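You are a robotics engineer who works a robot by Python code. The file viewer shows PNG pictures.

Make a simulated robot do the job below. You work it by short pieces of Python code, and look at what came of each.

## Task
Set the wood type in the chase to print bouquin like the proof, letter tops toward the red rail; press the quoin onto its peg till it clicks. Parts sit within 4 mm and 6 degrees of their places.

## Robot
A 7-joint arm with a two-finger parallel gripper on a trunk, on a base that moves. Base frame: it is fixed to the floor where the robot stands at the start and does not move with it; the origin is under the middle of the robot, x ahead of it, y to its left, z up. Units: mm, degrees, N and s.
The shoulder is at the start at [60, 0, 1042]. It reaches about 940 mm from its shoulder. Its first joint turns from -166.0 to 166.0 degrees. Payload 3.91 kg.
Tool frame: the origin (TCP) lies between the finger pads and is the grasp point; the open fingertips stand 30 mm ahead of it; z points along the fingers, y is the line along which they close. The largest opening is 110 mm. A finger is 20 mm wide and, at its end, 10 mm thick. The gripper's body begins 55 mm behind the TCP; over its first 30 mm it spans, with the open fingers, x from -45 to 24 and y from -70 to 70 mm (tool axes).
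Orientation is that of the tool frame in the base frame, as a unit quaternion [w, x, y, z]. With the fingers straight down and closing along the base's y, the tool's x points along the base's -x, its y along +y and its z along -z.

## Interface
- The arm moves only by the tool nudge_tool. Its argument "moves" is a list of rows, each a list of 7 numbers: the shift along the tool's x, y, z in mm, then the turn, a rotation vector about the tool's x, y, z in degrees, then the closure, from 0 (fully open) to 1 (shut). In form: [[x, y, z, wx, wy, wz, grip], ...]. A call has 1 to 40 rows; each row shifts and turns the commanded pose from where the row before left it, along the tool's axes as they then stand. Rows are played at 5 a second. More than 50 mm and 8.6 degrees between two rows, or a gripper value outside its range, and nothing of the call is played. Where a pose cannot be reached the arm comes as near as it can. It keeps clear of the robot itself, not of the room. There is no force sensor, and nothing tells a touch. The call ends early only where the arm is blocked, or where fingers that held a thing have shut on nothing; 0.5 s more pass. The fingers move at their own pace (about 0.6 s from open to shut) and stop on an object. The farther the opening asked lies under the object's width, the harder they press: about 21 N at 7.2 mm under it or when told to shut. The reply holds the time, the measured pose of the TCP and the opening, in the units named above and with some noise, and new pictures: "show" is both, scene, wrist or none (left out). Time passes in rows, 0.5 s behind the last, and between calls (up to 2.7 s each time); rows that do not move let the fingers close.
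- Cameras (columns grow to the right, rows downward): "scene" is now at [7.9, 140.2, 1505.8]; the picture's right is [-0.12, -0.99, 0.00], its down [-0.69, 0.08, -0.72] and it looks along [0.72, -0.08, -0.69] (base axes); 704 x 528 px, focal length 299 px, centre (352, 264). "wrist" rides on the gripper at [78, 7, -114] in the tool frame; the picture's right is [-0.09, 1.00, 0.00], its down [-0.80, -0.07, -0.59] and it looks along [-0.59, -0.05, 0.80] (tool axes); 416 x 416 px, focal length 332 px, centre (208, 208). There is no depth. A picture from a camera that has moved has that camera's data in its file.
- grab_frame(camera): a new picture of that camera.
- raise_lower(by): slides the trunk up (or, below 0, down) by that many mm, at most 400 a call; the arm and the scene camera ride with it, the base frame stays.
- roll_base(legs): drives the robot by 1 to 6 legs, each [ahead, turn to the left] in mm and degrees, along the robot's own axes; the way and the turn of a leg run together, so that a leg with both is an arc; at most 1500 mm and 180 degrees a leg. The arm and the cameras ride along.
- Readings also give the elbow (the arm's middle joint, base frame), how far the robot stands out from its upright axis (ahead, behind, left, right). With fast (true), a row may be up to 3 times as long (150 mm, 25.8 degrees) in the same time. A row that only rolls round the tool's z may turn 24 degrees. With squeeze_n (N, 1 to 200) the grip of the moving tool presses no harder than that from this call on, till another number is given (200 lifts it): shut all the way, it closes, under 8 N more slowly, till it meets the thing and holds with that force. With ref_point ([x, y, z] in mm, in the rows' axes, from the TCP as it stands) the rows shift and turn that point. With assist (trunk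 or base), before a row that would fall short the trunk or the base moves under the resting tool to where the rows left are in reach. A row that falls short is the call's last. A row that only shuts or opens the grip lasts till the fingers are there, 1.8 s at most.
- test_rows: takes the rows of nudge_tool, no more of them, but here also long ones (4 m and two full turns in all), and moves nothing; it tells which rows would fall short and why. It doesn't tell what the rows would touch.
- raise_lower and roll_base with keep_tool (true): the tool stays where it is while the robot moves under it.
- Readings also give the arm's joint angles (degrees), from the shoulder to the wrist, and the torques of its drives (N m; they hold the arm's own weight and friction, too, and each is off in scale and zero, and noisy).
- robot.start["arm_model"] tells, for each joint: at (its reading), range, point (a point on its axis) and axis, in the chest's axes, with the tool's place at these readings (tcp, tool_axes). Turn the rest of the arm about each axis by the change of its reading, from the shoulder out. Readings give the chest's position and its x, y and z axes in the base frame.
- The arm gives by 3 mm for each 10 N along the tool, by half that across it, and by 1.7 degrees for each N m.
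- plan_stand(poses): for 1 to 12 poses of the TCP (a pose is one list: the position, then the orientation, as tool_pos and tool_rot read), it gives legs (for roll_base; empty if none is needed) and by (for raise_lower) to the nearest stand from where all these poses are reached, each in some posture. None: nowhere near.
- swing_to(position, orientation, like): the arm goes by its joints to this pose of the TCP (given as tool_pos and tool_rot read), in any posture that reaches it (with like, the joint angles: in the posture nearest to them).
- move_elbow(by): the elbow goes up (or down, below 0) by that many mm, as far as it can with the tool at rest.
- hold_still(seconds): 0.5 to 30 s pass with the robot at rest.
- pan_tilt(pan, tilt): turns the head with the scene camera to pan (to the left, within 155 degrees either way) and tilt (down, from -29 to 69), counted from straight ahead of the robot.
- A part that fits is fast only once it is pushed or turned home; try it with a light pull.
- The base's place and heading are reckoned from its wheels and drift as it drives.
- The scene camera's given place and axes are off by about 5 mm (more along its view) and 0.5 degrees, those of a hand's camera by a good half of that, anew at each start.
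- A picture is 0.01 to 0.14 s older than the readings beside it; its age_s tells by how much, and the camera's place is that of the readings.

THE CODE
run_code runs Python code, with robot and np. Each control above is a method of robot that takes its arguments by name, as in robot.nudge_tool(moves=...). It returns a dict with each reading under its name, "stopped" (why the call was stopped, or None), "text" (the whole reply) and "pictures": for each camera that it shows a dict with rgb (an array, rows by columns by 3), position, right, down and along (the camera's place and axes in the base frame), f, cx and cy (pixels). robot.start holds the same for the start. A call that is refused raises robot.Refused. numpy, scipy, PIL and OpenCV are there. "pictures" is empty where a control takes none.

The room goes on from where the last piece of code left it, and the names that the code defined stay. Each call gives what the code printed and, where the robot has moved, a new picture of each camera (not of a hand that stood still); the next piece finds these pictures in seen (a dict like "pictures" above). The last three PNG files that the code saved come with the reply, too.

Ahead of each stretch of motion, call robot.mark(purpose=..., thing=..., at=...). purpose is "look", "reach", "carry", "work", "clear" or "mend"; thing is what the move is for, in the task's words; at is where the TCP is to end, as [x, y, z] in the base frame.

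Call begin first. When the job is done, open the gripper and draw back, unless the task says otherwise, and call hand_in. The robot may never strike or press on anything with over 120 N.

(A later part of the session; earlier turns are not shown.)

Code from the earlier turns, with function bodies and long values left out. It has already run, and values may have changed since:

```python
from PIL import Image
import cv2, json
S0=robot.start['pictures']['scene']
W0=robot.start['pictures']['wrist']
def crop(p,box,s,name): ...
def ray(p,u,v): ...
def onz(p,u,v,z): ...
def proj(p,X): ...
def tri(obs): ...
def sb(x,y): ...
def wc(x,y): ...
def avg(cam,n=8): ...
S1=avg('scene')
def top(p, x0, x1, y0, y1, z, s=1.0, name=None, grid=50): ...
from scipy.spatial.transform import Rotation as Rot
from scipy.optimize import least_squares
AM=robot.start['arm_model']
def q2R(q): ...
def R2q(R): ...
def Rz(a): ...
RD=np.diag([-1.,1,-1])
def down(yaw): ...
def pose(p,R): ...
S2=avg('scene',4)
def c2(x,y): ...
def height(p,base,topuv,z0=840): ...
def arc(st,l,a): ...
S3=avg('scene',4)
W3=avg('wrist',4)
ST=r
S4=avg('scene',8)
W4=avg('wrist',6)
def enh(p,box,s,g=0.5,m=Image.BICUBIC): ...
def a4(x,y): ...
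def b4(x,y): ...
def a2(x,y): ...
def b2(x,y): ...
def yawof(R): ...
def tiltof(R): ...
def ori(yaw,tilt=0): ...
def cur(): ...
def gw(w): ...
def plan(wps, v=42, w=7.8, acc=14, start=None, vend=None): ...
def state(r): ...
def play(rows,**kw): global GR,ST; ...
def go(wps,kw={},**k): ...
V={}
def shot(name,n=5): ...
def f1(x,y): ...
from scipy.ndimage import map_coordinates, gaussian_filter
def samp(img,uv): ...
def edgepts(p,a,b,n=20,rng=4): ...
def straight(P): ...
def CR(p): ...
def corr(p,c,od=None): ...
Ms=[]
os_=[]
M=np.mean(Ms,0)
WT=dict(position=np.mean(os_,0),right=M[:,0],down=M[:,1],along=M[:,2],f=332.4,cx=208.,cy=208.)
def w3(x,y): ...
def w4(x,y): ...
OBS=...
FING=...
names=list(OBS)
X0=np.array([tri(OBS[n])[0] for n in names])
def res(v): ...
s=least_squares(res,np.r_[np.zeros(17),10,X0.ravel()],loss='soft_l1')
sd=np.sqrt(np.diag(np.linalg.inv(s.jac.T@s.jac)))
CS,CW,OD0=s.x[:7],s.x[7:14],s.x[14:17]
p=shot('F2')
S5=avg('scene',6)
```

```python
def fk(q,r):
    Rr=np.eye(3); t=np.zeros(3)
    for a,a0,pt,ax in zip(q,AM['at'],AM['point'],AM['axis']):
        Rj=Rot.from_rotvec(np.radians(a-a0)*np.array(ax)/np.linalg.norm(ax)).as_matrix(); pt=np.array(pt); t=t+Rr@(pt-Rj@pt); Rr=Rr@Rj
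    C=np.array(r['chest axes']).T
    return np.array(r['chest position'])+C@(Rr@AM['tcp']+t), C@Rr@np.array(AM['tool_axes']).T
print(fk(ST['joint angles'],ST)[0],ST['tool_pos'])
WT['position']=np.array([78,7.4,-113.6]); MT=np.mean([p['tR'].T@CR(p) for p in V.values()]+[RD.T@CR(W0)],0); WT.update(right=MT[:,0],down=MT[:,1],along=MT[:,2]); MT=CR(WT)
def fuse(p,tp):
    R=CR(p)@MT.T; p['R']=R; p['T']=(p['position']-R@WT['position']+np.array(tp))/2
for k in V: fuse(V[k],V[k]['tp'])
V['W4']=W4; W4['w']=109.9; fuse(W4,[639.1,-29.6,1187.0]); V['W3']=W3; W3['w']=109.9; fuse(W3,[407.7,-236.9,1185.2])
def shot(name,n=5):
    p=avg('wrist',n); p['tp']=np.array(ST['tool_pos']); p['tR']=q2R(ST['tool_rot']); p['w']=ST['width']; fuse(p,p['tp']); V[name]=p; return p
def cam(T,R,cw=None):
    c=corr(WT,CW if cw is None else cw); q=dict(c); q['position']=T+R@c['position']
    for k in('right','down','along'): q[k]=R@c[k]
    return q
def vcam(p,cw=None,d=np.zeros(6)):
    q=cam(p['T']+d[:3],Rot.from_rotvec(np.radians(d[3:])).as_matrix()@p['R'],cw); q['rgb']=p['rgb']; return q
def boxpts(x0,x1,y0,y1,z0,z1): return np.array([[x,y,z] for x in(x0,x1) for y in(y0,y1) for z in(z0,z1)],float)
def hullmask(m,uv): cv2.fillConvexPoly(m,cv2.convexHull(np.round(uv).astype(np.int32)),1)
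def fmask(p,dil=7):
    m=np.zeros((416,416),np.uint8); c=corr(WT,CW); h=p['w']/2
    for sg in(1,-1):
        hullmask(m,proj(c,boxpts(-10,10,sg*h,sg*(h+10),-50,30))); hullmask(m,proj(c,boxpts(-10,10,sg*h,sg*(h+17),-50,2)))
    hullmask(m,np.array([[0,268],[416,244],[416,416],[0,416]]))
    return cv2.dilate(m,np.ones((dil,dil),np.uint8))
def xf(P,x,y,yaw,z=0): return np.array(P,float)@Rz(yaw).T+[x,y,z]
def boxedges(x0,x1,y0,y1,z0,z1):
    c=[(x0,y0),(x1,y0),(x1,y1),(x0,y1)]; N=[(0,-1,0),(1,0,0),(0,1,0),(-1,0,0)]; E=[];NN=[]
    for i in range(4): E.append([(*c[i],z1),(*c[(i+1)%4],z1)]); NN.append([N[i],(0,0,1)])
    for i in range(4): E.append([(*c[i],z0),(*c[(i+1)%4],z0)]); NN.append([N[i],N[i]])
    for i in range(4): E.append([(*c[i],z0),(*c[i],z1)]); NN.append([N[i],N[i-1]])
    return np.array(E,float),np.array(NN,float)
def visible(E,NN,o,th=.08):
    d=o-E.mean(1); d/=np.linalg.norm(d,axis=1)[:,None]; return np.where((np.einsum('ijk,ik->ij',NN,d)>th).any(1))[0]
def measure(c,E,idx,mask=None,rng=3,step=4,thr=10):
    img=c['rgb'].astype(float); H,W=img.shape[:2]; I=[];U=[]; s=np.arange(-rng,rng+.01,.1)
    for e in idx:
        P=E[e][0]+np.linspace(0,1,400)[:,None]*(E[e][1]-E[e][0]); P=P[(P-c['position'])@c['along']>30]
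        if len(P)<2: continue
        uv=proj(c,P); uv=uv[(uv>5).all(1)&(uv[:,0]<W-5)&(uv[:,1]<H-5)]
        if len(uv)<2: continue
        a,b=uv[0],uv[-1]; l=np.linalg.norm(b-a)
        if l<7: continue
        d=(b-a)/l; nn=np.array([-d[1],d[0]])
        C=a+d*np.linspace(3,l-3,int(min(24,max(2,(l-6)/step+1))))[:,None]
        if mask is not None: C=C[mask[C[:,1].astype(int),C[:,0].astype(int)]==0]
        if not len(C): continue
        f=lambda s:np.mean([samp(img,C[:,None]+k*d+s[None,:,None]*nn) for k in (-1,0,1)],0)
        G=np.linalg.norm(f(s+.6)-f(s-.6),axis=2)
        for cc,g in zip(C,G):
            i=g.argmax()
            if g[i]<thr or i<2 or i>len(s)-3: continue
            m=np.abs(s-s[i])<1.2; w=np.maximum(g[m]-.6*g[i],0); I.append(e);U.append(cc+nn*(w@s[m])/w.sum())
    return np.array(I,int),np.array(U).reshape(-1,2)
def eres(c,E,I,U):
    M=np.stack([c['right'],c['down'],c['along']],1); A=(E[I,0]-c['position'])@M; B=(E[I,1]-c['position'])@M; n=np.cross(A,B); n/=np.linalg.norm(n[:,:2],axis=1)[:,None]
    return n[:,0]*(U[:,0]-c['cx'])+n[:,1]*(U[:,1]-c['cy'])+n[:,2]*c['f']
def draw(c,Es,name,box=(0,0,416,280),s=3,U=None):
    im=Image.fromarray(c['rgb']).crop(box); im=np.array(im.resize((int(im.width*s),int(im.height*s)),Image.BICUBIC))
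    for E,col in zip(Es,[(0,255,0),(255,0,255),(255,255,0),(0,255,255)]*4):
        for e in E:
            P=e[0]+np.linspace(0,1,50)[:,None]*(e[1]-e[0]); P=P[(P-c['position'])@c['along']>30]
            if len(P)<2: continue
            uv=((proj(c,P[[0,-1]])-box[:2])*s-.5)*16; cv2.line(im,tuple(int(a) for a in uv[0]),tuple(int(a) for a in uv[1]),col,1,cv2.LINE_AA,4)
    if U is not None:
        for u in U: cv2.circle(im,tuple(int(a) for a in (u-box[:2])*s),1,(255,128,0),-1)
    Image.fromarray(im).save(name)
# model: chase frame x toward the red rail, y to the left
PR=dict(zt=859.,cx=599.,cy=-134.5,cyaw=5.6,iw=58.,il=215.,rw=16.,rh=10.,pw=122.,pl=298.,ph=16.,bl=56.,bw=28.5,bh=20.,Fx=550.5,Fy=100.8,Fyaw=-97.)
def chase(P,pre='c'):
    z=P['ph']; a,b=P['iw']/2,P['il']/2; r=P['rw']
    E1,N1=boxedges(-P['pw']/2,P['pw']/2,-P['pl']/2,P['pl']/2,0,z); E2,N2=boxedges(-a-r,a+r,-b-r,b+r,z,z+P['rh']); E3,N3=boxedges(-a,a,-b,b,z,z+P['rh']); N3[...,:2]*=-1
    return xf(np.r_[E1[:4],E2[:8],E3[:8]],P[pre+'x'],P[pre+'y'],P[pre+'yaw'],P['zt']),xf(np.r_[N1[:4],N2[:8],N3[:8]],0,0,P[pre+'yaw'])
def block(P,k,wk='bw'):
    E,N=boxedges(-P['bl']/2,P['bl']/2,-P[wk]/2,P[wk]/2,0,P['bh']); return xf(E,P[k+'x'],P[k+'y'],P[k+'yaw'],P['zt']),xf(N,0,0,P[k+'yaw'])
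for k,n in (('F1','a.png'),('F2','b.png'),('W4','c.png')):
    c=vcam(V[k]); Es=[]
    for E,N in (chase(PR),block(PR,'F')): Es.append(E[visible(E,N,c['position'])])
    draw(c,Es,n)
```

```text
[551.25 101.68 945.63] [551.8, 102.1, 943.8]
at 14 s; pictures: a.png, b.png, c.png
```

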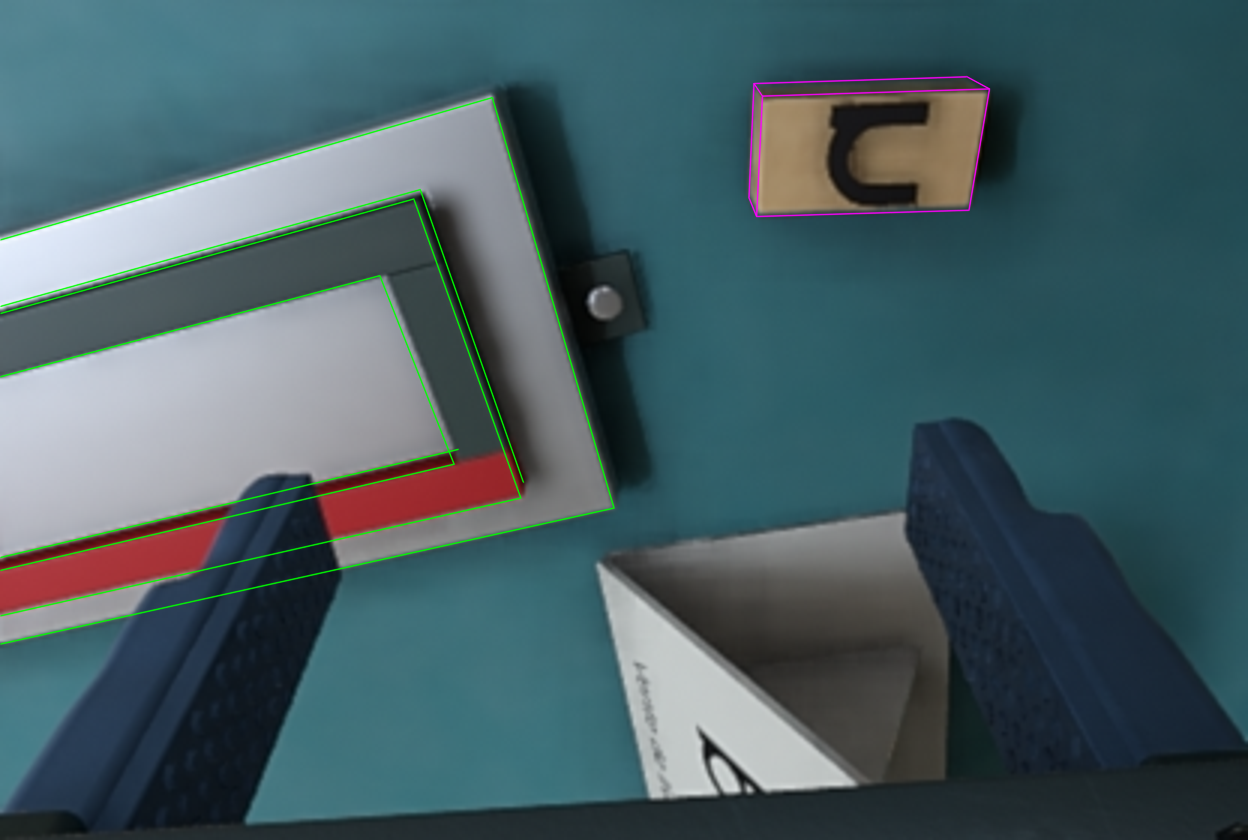

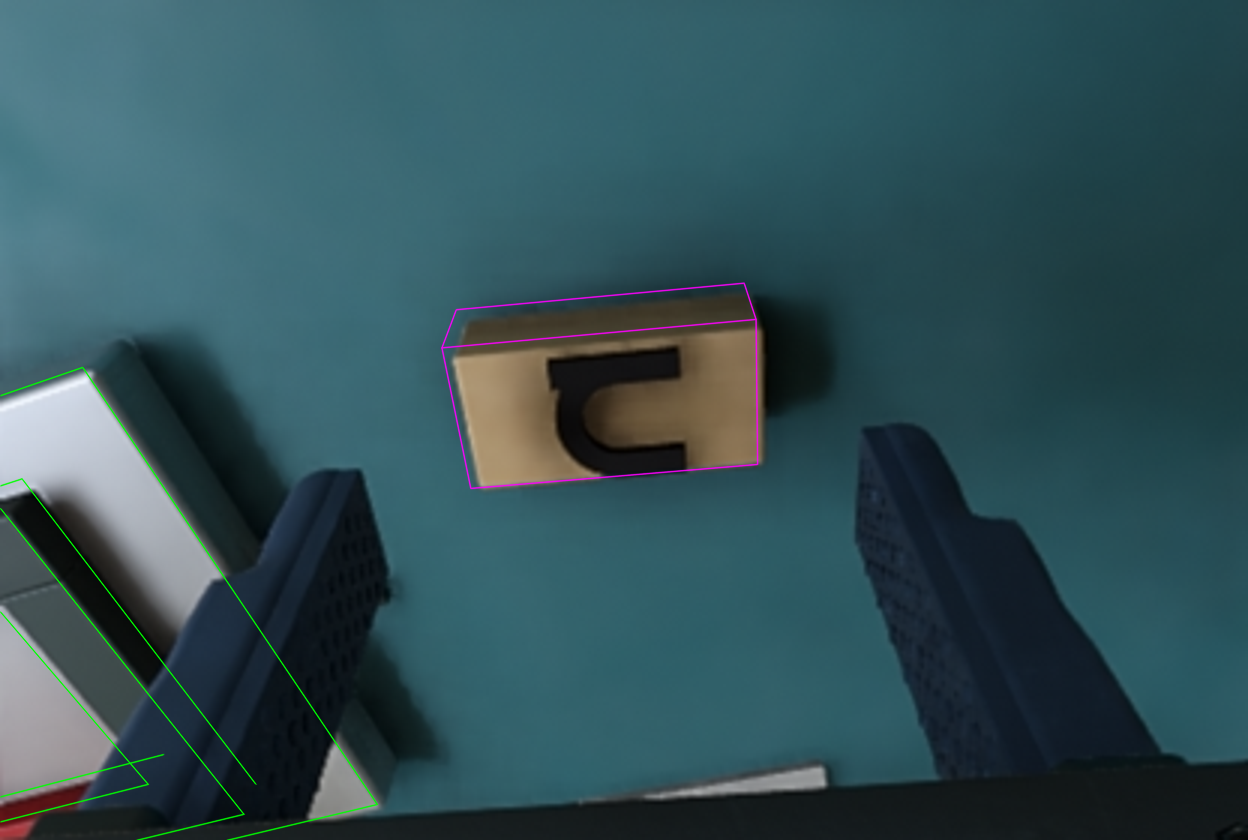

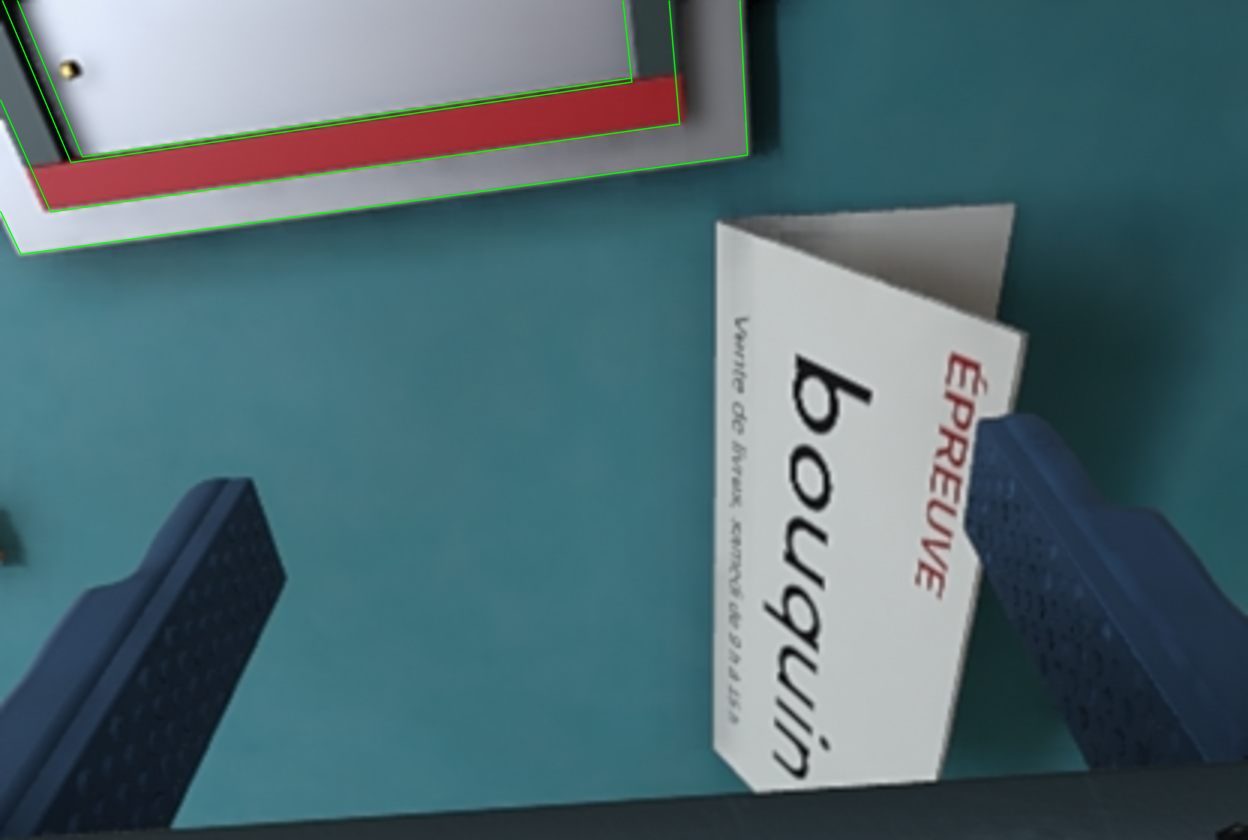

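```python
FING+=[((10,-37.75,30),(360,469)),((-10,-37.75,30),(388,568)),((10,37.75,30),(863,427)),((-10,37.75,30),(855,534))]
PR.update(hw=9.2,ox=597.,oy=-135.,oyaw=5.2)
for i in range(7): PR['w%d'%i]=CW[i]
PRI={'w%d'%i:(0,s) for i,s in enumerate([2.5,2.5,3.5,.3,.3,.3,.7])}
def addview(k):
    for i in range(6): PR.setdefault(k+'_%d'%i,0.); PRI[k+'_%d'%i]=(0,.6 if i<3 else .15)
def Pcam(P,k): return vcam(V[k],np.array([P['w%d'%i] for i in range(7)]),np.array([P[k+'_%d'%i] for i in range(6)]))
for k in V: addview(k)
ITEMS=[] # view, model fn, edge ids or None, corner clicks [(edge, end, x, y)], extra mask fn
def item(k,fn,idx=None,pts=[],mk=None): d=dict(k=k,fn=fn,idx=idx,pts=pts,mk=mk,I=np.zeros(0,int),U=np.zeros((0,2))); return d
def remeasure(it,rng):
    c=Pcam(PR,it['k']); E,N=it['fn'](PR); idx=visible(E,N,c['position'],.12)
    if it['idx'] is not None: idx=[i for i in idx if i in it['idx']]
    m=fmask(V[it['k']])
    if it['mk']: m=m|it['mk'](c)
    it['I'],it['U']=measure(c,E,idx,m,rng)
def fit(items,free,usepts=1.,fing=True,verbose=True):
    def f(v):
        P=dict(PR); P.update(zip(free,v)); r=[]; cs={}
        for it in items:
            if it['k'] not in cs: cs[it['k']]=Pcam(P,it['k'])
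            c=cs[it['k']]; E,_=it['fn'](P)
            if len(it['I']):
                e=eres(c,E,it['I'],it['U']); n=np.bincount(it['I'])[it['I']]; e=np.sign(e)*np.sqrt(np.log1p((e/.5)**2))*.5; r.append(e/.25/np.sqrt(np.maximum(n,5)))
            for e,en,x,y in it['pts']: r.append((proj(c,E[e,en])-[x/3,y/3])/.6*usepts)
        if fing and 'w0' in free:
            c=corr(WT,np.array([P['w%d'%i] for i in range(7)])); r.append((proj(c,np.array([a for a,b in FING])*[P['hw']/10,1,1])-np.array([b for a,b in FING])/3).ravel()/1.2)
        r.append([(P[k]-PRI[k][0])/PRI[k][1] if k in PRI else (P[k]-PR[k])/100 for k in free]); return np.concatenate(r)
    x0=np.array([PR[k] for k in free]); s=least_squares(lambda d:f(x0+d),np.zeros(len(free)),method='lm',max_nfev=40*len(free)); PR.update(zip(free,x0+s.x)); sd=np.sqrt(np.diag(np.linalg.pinv(s.jac.T@s.jac)))
    if verbose: print('cost %.1f'%s.cost,' '.join('%s=%.2f(%.2f)'%(k,PR[k],e) for k,e in zip(free,sd) if '_' not in k))
def vk(*ks): return [k+'_%d'%i for k in ks for i in range(6)]
bF=lambda P:block(P,'F')
E,_=bF(PR); print(proj(Pcam(PR,'F2'),E[:8,0])*3)
E,_=chase(PR); print(proj(Pcam(PR,'F2'),E[:,0])*3)
```

```text
[[756.1  319.45]
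 [441.98 347.89]
 [470.83 488.46]
 [757.68 464.48]
 [744.24 283.23]
 [456.37 309.8 ]
 [481.87 442.69]
 [746.65 419.98]]
[[-993.15  737.07]
 [-504.65 1015.14]
 [ 377.35  804.56]
 [  82.77  367.47]
 [-892.03  789.34]
 [-522.43 1000.68]
 [ 243.95  814.33]
 [  -3.12  503.97]
 [-841.59  759.23]
 [-491.04  970.03]
 [ 255.98  784.35]
 [  22.13  478.88]
 [-768.38  819.34]
 [-534.76  957.87]
 [ 148.26  784.38]
 [ -17.23  591.31]
 [-723.26  789.02]
 [-501.68  927.14]
 [ 163.79  754.62]
 [   7.13  564.28]]
at 14 s; pictures: none, as the robot has not moved
```

```python
import time
ITEMS=[item('F2',bF,pts=[(0,0,762,328),(1,0,453,358),(2,0,480,489),(3,0,763,463),(4,0,751,294),(5,0,468,320)]),
item('F1',bF,[0,1,2,3],pts=[(0,0,988,91),(1,0,763,97),(2,0,758,214),(3,0,970,206)]),
item('F2',chase,pts=[(3,0,92,371),(2,0,383,805),(11,0,35,490),(7,0,12,512)]),
item('F1',chase,[1,2,3,5,6,14,15,17,11],pts=[(3,0,494,94),(2,0,613,506),(6,0,524,494),(15,0,387,275),(14,0,456,460),(11,0,425,192)]),
item('W4',chase,[0,1,2,4,5,6,14],pts=[(2,0,750,155),(1,0,20,255),(6,0,685,121),(5,0,46,211),(14,0,638,79),(13,0,62,163)]),
item('W3',lambda P:chase(P,'o'),[0,1,2,3,4,5,11,15,17],pts=[(1,0,587,675),(5,0,626,657),(0,0,536,476),(3,0,1196,369)])]
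DIM=['zt','iw','il','rw','rh','pw','pl','ph','bl','bw','bh','hw']; WK=['w%d'%i for i in range(7)]
FREE=DIM+WK+['cx','cy','cyaw','ox','oy','oyaw','Fx','Fy','Fyaw']+vk('F1','F2','W4','W3')
t=time.time(); fit(ITEMS,FREE)
for rng in (2,1.6):
    for it in ITEMS: remeasure(it,rng)
    fit(ITEMS,FREE,.3)
print(time.time()-t,[round(PR[k],2) for k in vk('F1','F2','W4')])
def show(k,fns,name,**kw):
    c=Pcam(PR,k); Es=[]
    for fn in fns: E,N=fn(PR); Es.append(E[visible(E,N,c['position'])])
    draw(c,Es,name,**kw)
show('F2',[chase,bF],'a.png')
```

```text
cost 16.5 zt=857.50(2.26) iw=56.65(0.66) il=218.48(1.19) rw=15.43(0.28) rh=10.51(0.49) pw=122.01(0.86) pl=298.67(1.48) ph=16.43(1.62) bl=55.80(0.57) bw=27.16(0.37) bh=18.86(0.89) hw=9.21(0.19) w0=0.21(0.63) w1=-3.48(0.59) w2=6.10(1.01) w3=-0.05(0.21) w4=0.31(0.21) w5=0.09(0.14) w6=0.13(0.57) cx=600.71(1.22) cy=-133.67(1.26) cyaw=5.57(0.22) ox=597.80(2.32) oy=-133.92(1.75) oyaw=5.25(0.32) Fx=553.07(0.99) Fy=102.04(0.58) Fyaw=-96.86(0.30)
cost 24.4 zt=856.04(1.89) iw=58.07(0.44) il=219.92(1.02) rw=15.14(0.17) rh=10.52(0.26) pw=123.15(0.73) pl=299.37(1.35) ph=18.07(1.20) bl=56.24(0.45) bw=27.24(0.27) bh=19.14(0.62) hw=9.22(0.19) w0=0.62(0.55) w1=-3.96(0.53) w2=6.17(0.98) w3=-0.23(0.18) w4=0.18(0.18) w5=0.04(0.14) w6=0.07(0.54) cx=601.66(1.17) cy=-134.74(1.10) cyaw=5.64(0.21) ox=599.67(2.08) oy=-134.91(1.54) oyaw=5.39(0.31) Fx=553.73(0.87) Fy=101.64(0.54) Fyaw=-96.78(0.31)
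cost 23.2 zt=855.99(1.92) iw=58.11(0.45) il=219.90(1.02) rw=15.16(0.17) rh=10.52(0.27) pw=123.05(0.73) pl=299.39(1.34) ph=18.14(1.23) bl=56.27(0.46) bw=27.28(0.28) bh=19.09(0.62) hw=9.23(0.19) w0=0.66(0.55) w1=-4.04(0.53) w2=6.24(0.98) w3=-0.26(0.19) w4=0.17(0.18) w5=0.03(0.14) w6=0.01(0.54) cx=601.64(1.17) cy=-134.84(1.10) cyaw=5.62(0.21) ox=599.85(2.08) oy=-135.00(1.54) oyaw=5.37(0.31) Fx=553.82(0.88) Fy=101.64(0.54) Fyaw=-96.75(0.31)
1.5159227848052979 [np.float64(0.38), np.float64(0.22), np.float64(0.23), np.float64(0.06), np.float64(-0.1), np.float64(-0.03), np.float64(-0.23), np.float64(-0.08), np.float64(-0.15), np.float64(-0.02), np.float64(0.0), np.float64(0.01), np.float64(-0.15), np.float64(-0.14), np.float64(-0.24), np.float64(-0.05), np.float64(0.04), np.float64(0.03)]
at 14 s; pictures: a.png
```

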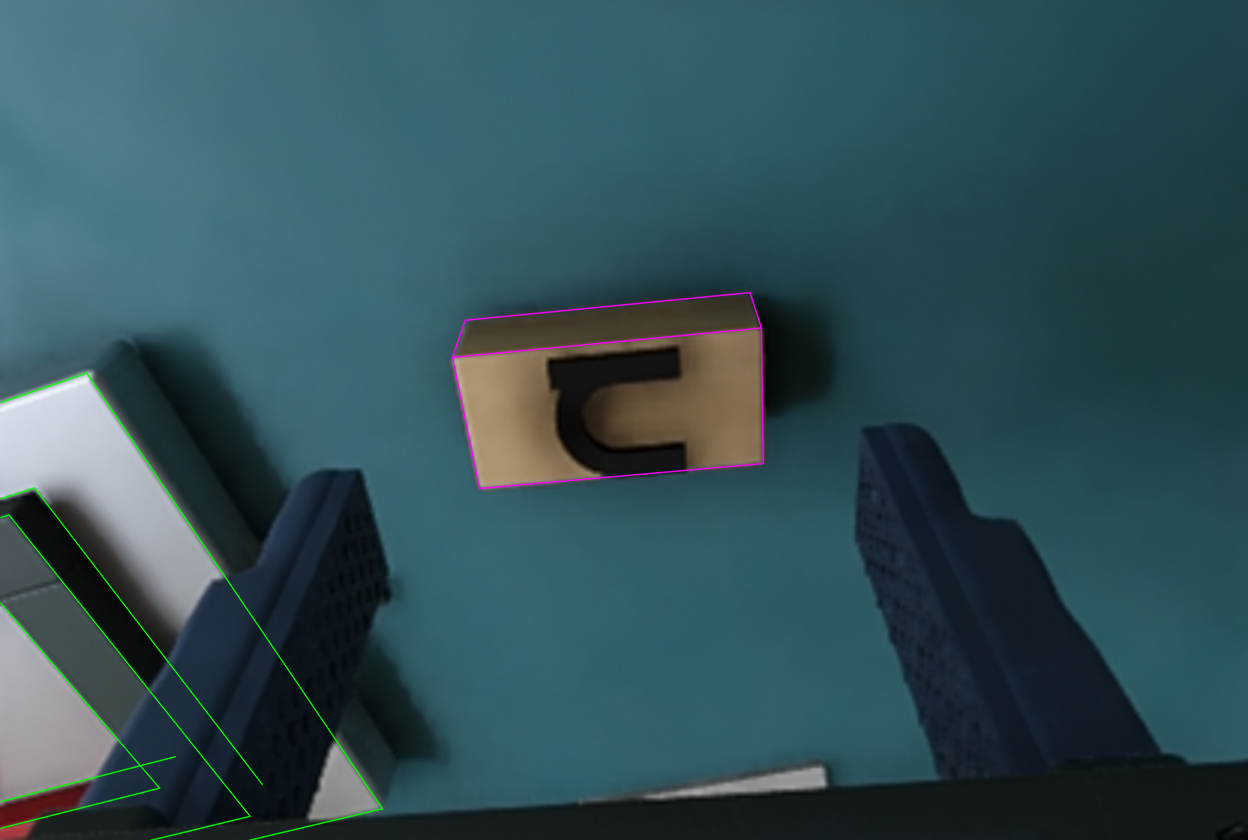

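```python
def est(k):
    d=np.array([PR[a] for a in vk(k)]); return V[k]['T']+d[:3],Rot.from_rotvec(np.radians(d[3:])).as_matrix()@V[k]['R']
CW=np.array([PR[k] for k in WK])
go([(553.6,101.6,897.7,-6.8,0,gw(68))],start=est('F2'),acc=9)
p=shot('F3'); addview('F3'); it=item('F3',bF); ITEMS.append(it); FREE+=vk('F3')
for rng in (5,2):
    remeasure(it,rng); fit(ITEMS,FREE,.3)
print(est('F3')[0]); show('F3',[chase,bF],'a.png',U=it['U'])
```

```text
t 15.2 pos [554.8, 100.6, 899.8] yaw -6.65 tilt -0.10 side 0.24 w 69.4 stopped None 
  q [20.8, 33.0, 0.3, 144.8, 1.1, 2.2, -11.6] tau [-0.33, -17.83, 0.92, -1.56, -0.04, -0.04, -0.06] 
  chest [218.7, 182.5, 1155.5] elbow [506.9, 114.4, 1452.5] base [219.2, 181.8, 3.4]
cost 32.6 zt=856.50(1.44) iw=58.03(0.41) il=219.77(0.93) rw=15.15(0.16) rh=10.50(0.26) pw=122.89(0.64) pl=299.18(1.20) ph=18.06(1.09) bl=56.15(0.40) bw=27.27(0.24) bh=19.10(0.40) hw=9.22(0.19) w0=0.71(0.53) w1=-4.00(0.50) w2=6.39(0.93) w3=-0.24(0.17) w4=0.15(0.18) w5=0.03(0.14) w6=-0.08(0.50) cx=601.42(1.05) cy=-134.73(0.99) cyaw=5.62(0.20) ox=599.42(1.86) oy=-135.13(1.51) oyaw=5.37(0.30) Fx=553.60(0.71) Fy=101.51(0.42) Fyaw=-96.65(0.26)
cost 28.3 zt=856.54(1.43) iw=58.03(0.41) il=219.77(0.93) rw=15.15(0.16) rh=10.50(0.26) pw=122.88(0.64) pl=299.17(1.20) ph=18.02(1.09) bl=56.15(0.40) bw=27.27(0.24) bh=19.06(0.38) hw=9.22(0.19) w0=0.70(0.53) w1=-3.98(0.50) w2=6.38(0.93) w3=-0.24(0.17) w4=0.15(0.18) w5=0.03(0.14) w6=-0.07(0.50) cx=601.41(1.05) cy=-134.72(0.99) cyaw=5.63(0.20) ox=599.40(1.85) oy=-135.12(1.51) oyaw=5.37(0.30) Fx=553.58(0.71) Fy=101.52(0.42) Fyaw=-96.64(0.26)
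[554.44 100.82 899.46]
at 15 s; pictures: scene, wrist, a.png
```

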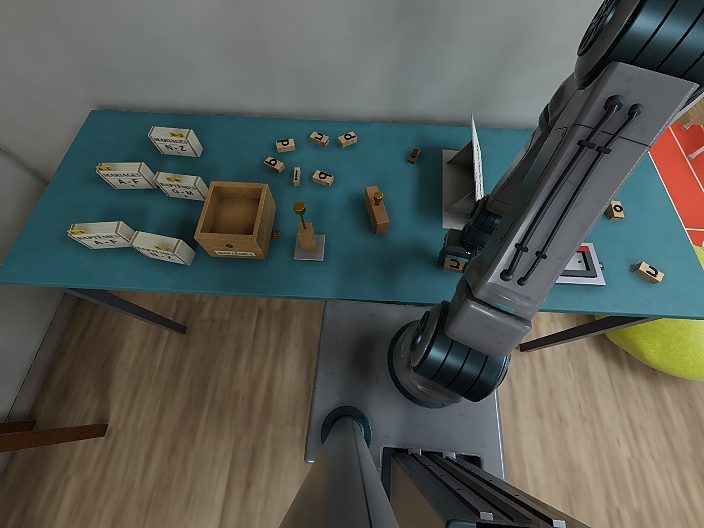

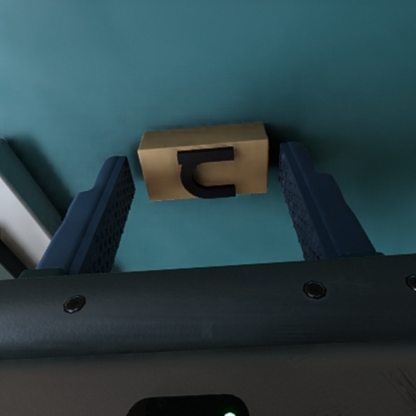

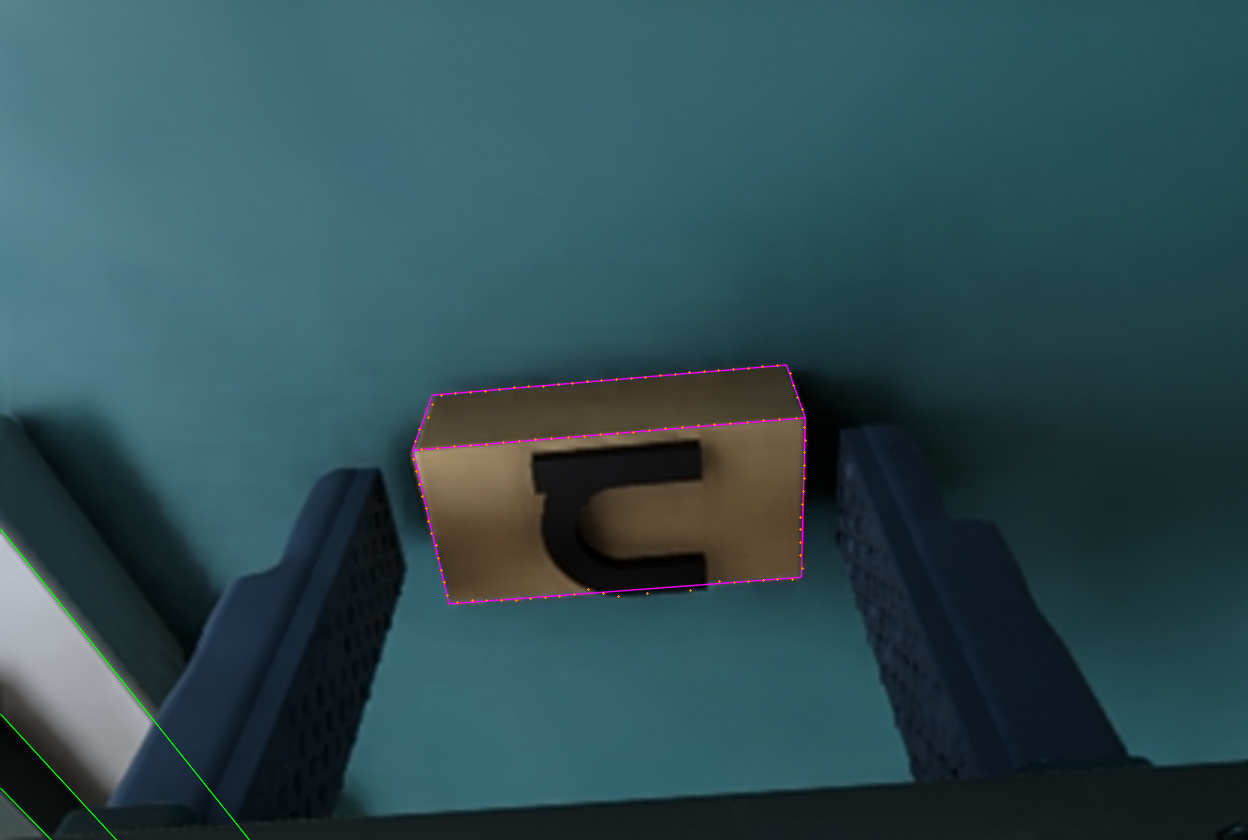

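```python
play([[0.5,0.4,1.2,0,0,0,gw(62)],[0,0,0,0,0,0,1]])
p=shot('F4'); addview('F4')
def slot(y,x=0,z=0): return xf([x,y,z],PR['cx'],PR['cy'],PR['cyaw'])
tg=slot(PR['il']/2-PR['bw']/2-1); print(tg)
assert 50<ST['width']<59
robot.mark(purpose='carry',thing='wood type n',at=[float(tg[0]),float(tg[1]),917])
go([(556,98,935,-4,0,1),(570,35,975,45,0,1),(tg[0],tg[1],942,PR['cyaw']+90,0,1)],start=est('F4'))
p=shot('F5'); addview('F5'); show('F5',[chase],'a.png')
```

```text
t 16.1 pos [554.4, 100.0, 898.6] yaw -6.65 tilt -0.22 side 0.24 w 55.0 stopped None 
  q [20.8, 33.2, 0.3, 144.9, 1.1, 1.9, -11.6] tau [-0.26, -18.77, 1.15, -1.83, -0.05, 0.13, -0.08] 
  chest [218.7, 182.5, 1155.5] elbow [505.9, 111.1, 1450.3] base [219.2, 181.8, 3.4]
[592.07 -39.93   0.  ]
t 19.8 pos [592.4, -40.1, 940.5] yaw 95.75 tilt 0.16 side 0.01 w 55.0 stopped None 
  q [59.1, 33.3, 23.5, 128.5, -33.2, 23.9, -100.5] tau [-0.38, -21.49, 3.13, -4.27, 0.06, 0.1, -0.06] 
  chest [218.6, 182.5, 1155.5] elbow [423.1, -2.6, 1452.6] base [219.2, 181.8, 3.4]
at 20 s; pictures: scene, wrist, a.png
```

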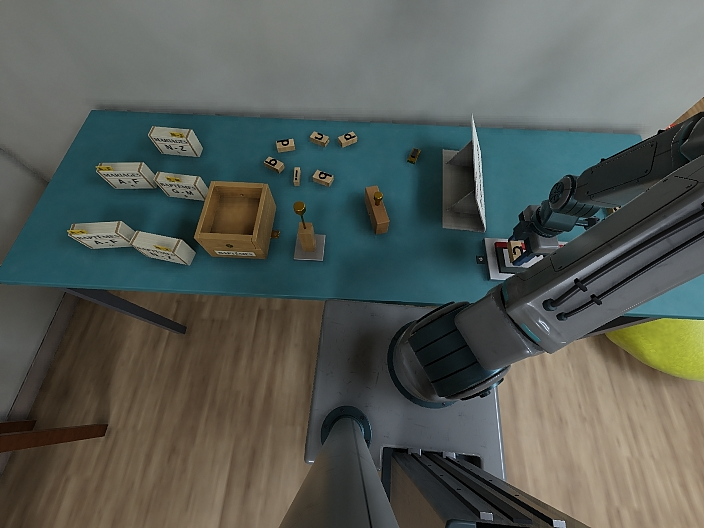

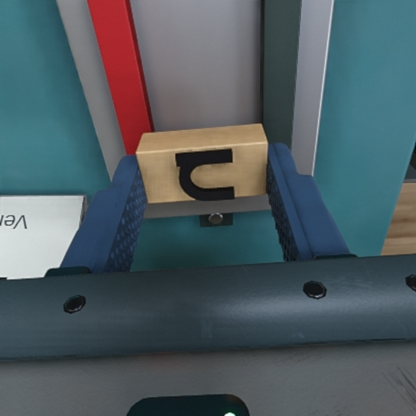

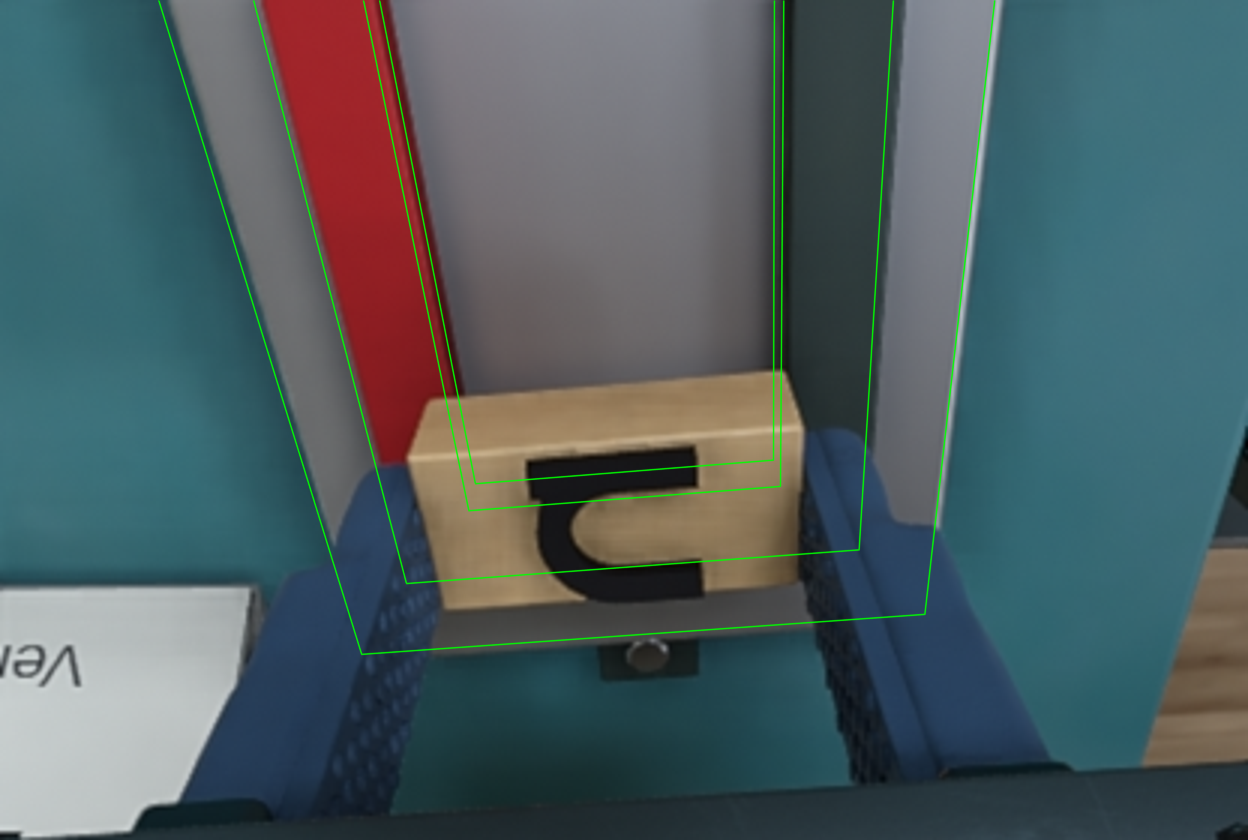

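```python
def held(P,k,h,wk='bw'):
    E,N=boxedges(-P[wk]/2,P[wk]/2,-P['bl']/2,P['bl']/2,-P['bh'],0)
    Rh=Rot.from_rotvec(np.radians([P[h+'a'],P[h+'b'],P[h+'c']])).as_matrix()@RD; d=np.array([P[a] for a in vk(k)]); R=Rot.from_rotvec(np.radians(d[3:])).as_matrix()@V[k]['R']
    return (E@Rh.T+[P[h+'x'],P[h+'y'],P[h+'z']])@R.T+V[k]['T']+d[:3],N@Rh.T@R.T
def addheld(h,z=22.7,b=0,x=0):
    for a,v,s in zip('xyzabc',(x,0,z,0,b,0),(3,.3,3,.3,1.,.3)): PR[h+a]=v; PRI[h+a]=(v,s)
    return [h+a for a in 'xyzabc']
def mkof(*fns,dil=7):
    def f(c):
        m=np.zeros((416,416),np.uint8)
        for fn in fns:
            P=fn(PR)[0].reshape(-1,3); hullmask(m,proj(c,np.r_[P,P+[0,0,3]]))
        return cv2.dilate(m,np.ones((dil,dil),np.uint8))
    return f
hF=lambda P:held(P,'F5','hF')
PR.update(sx=0.,sy=161.,sz=6.)
def screw(P): X=xf([P['sx'],P['sy'],P['sz']],P['cx'],P['cy'],P['cyaw'],P['zt']); return np.array([[X,X]]),np.zeros((1,2,3))
FREE+=vk('F5')+addheld('hF')+['sx','sy','sz']
new=[item('F5',hF),item('F5',chase,[1,2,3,5,7,15,17],mk=mkof(hF))]
ITEMS+=new+[item('F5',screw,[],pts=[(0,0,647,655)]*6),item('F1',screw,[],pts=[(0,0,604,303)]*6)]
for rng in (5,3,1.6):
    for it in new: remeasure(it,rng)
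    fit(ITEMS,FREE,.3,verbose=rng<2)
print([round(PR[k],2) for k in vk('F5')])
def toch(X): return (np.array(X)-[PR['cx'],PR['cy'],PR['zt']+PR['ph']])@Rz(PR['cyaw'])
print(toch(hF(PR)[0][4:8,0]))
show('F5',[chase,hF],'a.png',U=np.r_[new[0]['U'],new[1]['U']])
Image.fromarray(enh(V['F5'],(100,40,310,150),6,.6)).save('b.png')
```

```text
cost 34.6 zt=857.65(1.12) iw=57.79(0.24) il=219.32(0.78) rw=15.20(0.12) rh=10.47(0.24) pw=122.06(0.41) pl=298.59(0.99) ph=18.01(1.03) bl=55.90(0.33) bw=27.13(0.20) bh=19.04(0.34) hw=9.23(0.19) w0=0.69(0.46) w1=-3.72(0.40) w2=6.62(0.87) w3=-0.14(0.13) w4=0.15(0.15) w5=0.08(0.12) w6=-0.31(0.45) cx=600.17(0.62) cy=-134.10(0.66) cyaw=5.53(0.17) ox=597.90(1.48) oy=-135.22(1.43) oyaw=5.30(0.29) Fx=552.97(0.54) Fy=101.59(0.40) Fyaw=-96.69(0.24) hFx=1.18(0.50) hFy=-0.04(0.16) hFz=21.83(0.87) hFa=0.02(0.27) hFb=0.03(0.50) hFc=0.01(0.22) sx=0.12(0.50) sy=161.94(0.82) sz=6.80(1.57)
[np.float64(0.33), np.float64(-0.15), np.float64(-0.23), np.float64(-0.02), np.float64(0.05), np.float64(0.05)]
[[ 29.68  80.13  24.38]
 [ 29.62 107.26  24.24]
 [-26.28 107.13  24.28]
 [-26.21  80.    24.42]]
at 20 s; pictures: a.png, b.png
```

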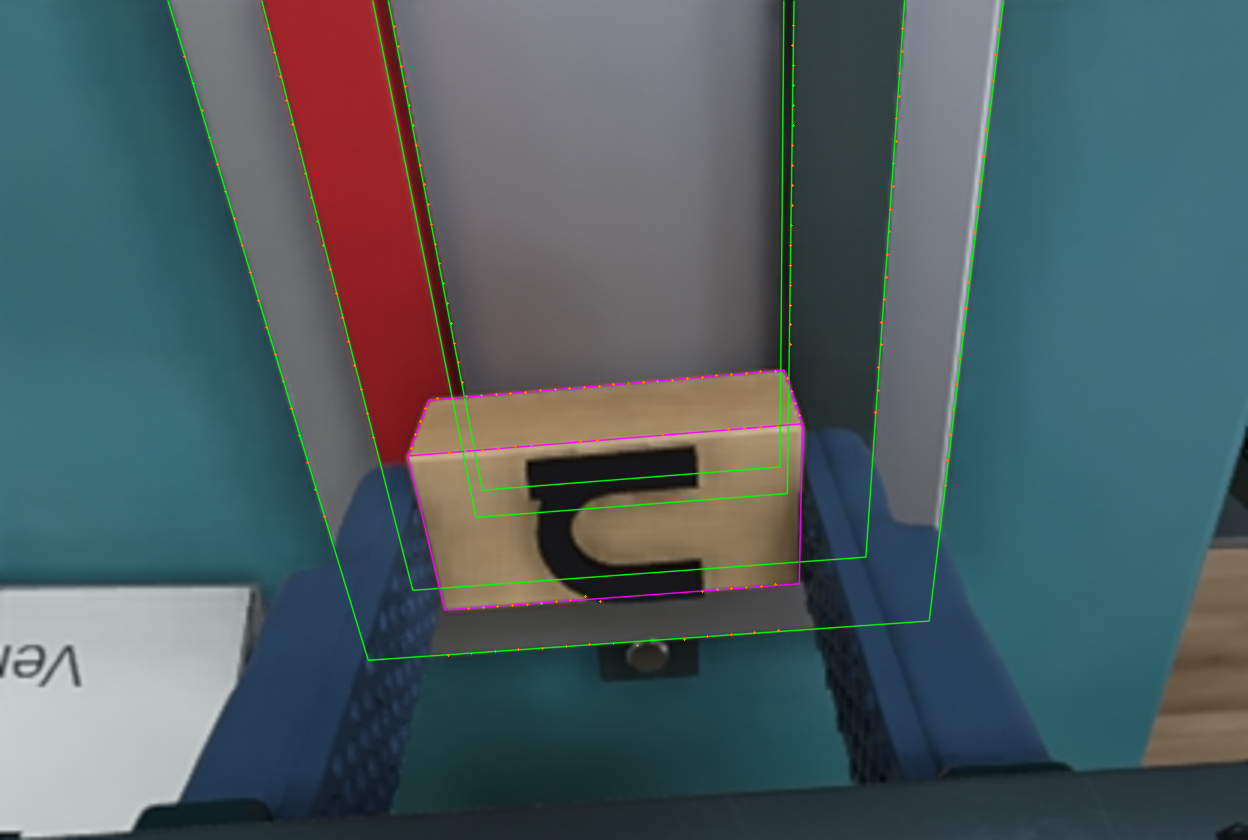

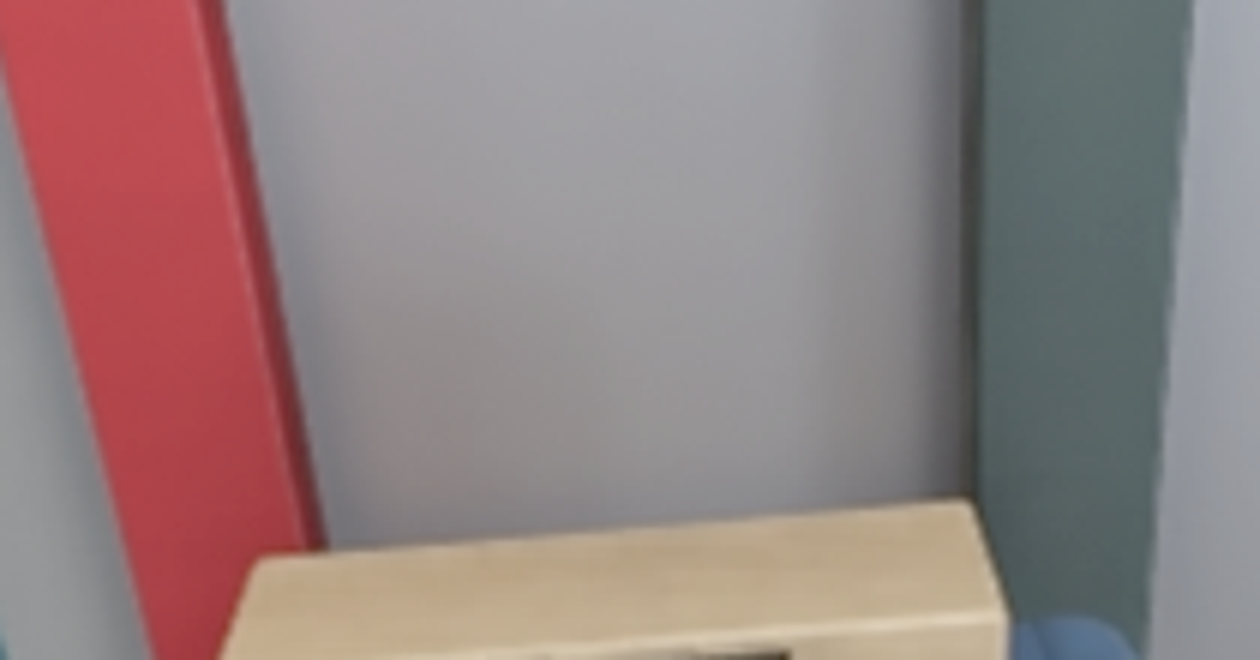

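```python
CW=np.array([PR[k] for k in WK])
PLACED=[]
def rel(steps,k,**kw):
    # steps: (dx,dy,dz,dyaw,grip) in the chase frame
    R=est(k)[1]; rows=[]
    for dx,dy,dz,da,g in steps:
        rows.append([float(a) for a in [*(R.T@Rz(PR['cyaw'])@[dx,dy,dz]),*(R.T@[0,0,da]),g]]); R=Rz(da)@R
    return play(rows,**kw)
def check(k,h,wk='bw',take=True,idx=[1,2,3,5,7,15,17],rngs=(5,3,1.6),extra=[]):
    if take: shot(k); addview(k)
    hf=lambda P:held(P,k,h,wk)
    new=[item(k,hf),item(k,chase,idx,mk=mkof(hf,*PLACED))]
    for rng in rngs:
        for it in new: remeasure(it,rng)
        fit(new,vk(k)+[h+a for a in 'xyzabc']+extra,verbose=rng<2)
    B=toch(hf(PR)[0][4:8,0]); e=B[0]-B[3]+B[1]-B[2]; e*=np.sign(e[0])
    print('bottom centre',B.mean(0),'y range',B[:,1].min().round(2),B[:,1].max().round(2),'z',B[:,2],'yaw %.2f'%np.degrees(np.arctan2(e[1],e[0])),'view d',[round(float(PR[a]),2) for a in vk(k)])
    show(k,[chase,hf]+PLACED,'a.png',U=np.r_[new[0]['U'],new[1]['U']]); return new,B.mean(0),np.degrees(np.arctan2(e[1],e[0]))
rel([(-1.2,.1,-6,0,1),(-.5,.1,-5,0,1)],'F5')
new,B,a=check('F6','hF')
```

```text
t 20.7 pos [590.7, -39.3, 932.1] yaw 95.75 tilt 0.16 side 0.01 w 55.0 stopped None 
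  q [58.0, 34.4, 22.1, 128.7, -34.4, 22.4, -99.5] tau [-1.11, -20.79, 2.58, -3.92, -0.06, -0.09, -0.01] 
  chest [218.6, 182.4, 1155.5] elbow [429.0, -5.7, 1447.7] base [219.2, 181.8, 3.4]
cost 4.3 hFx=1.26(0.19) hFy=-0.05(0.10) hFz=21.57(0.37) hFa=0.02(0.27) hFb=-0.03(0.42) hFc=-0.01(0.22)
bottom centre [-0.3  93.68 14.69] y range 80.07 107.3 z [14.67 14.58 14.72 14.81] yaw 0.10 view d [0.28, -0.59, -0.13, -0.07, 0.03, 0.05]
at 21 s; pictures: scene, wrist, a.png
```

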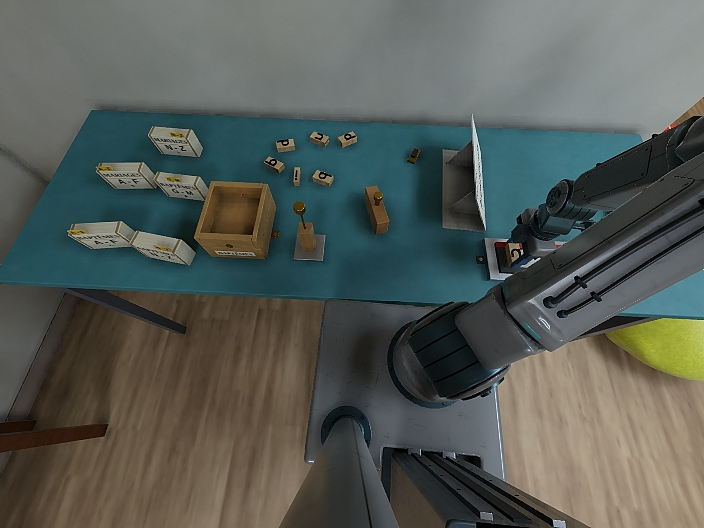

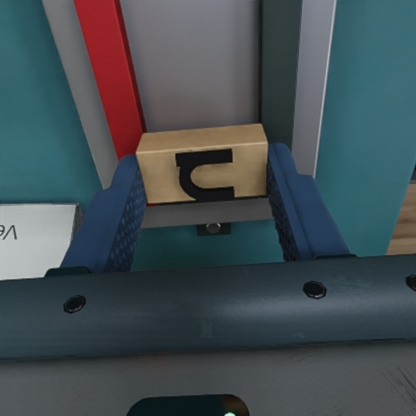

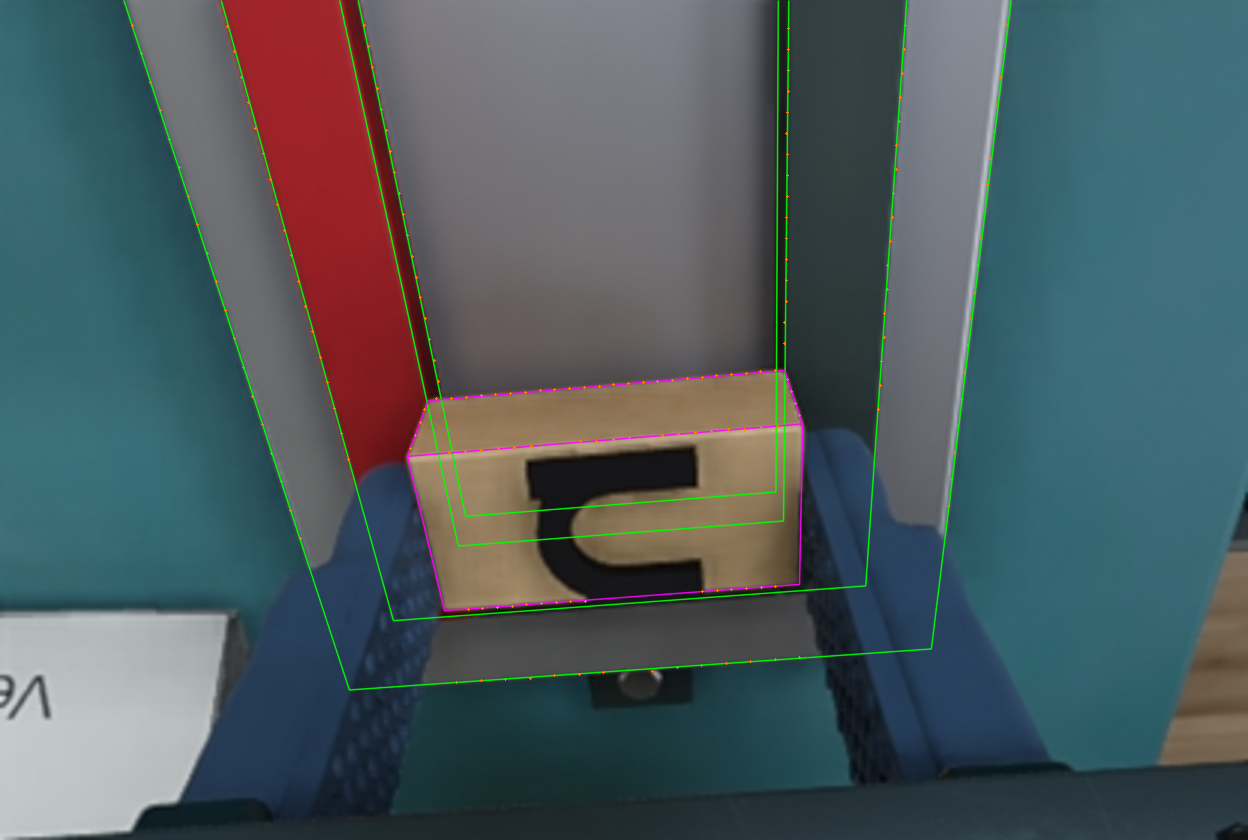

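```python
ITEMS+=new; FREE+=vk('F6')
rel([(.3,0,-5,0,1),(0,.3,-5,0,1),(0,1.8,-3.9,0,1)],'F6')
new,B,a=check('F7','hF',idx=[1,2,3,5,6,7,15,17])
```

```text
t 21.6 pos [590.4, -39.4, 918.2] yaw 95.75 tilt 0.16 side 0.01 w 55.0 stopped None 
  q [56.1, 36.0, 20.0, 128.7, -35.9, 20.4, -97.9] tau [-0.95, -16.11, 2.84, -1.28, 0.09, -0.3, -0.08] 
  chest [218.2, 182.5, 1155.8] elbow [441.5, -7.3, 1441.0] base [219.2, 181.8, 3.4]
cost 6.6 hFx=1.20(0.19) hFy=-0.04(0.10) hFz=21.66(0.37) hFa=0.03(0.27) hFb=-0.10(0.42) hFc=-0.01(0.22)
bottom centre [-0.37 94.56  2.32] y range 80.92 108.2 z [2.35 2.29 2.29 2.35] yaw 0.15 view d [0.02, -0.3, 0.12, 0.04, 0.07, 0.02]
at 22 s; pictures: scene, wrist, a.png
```

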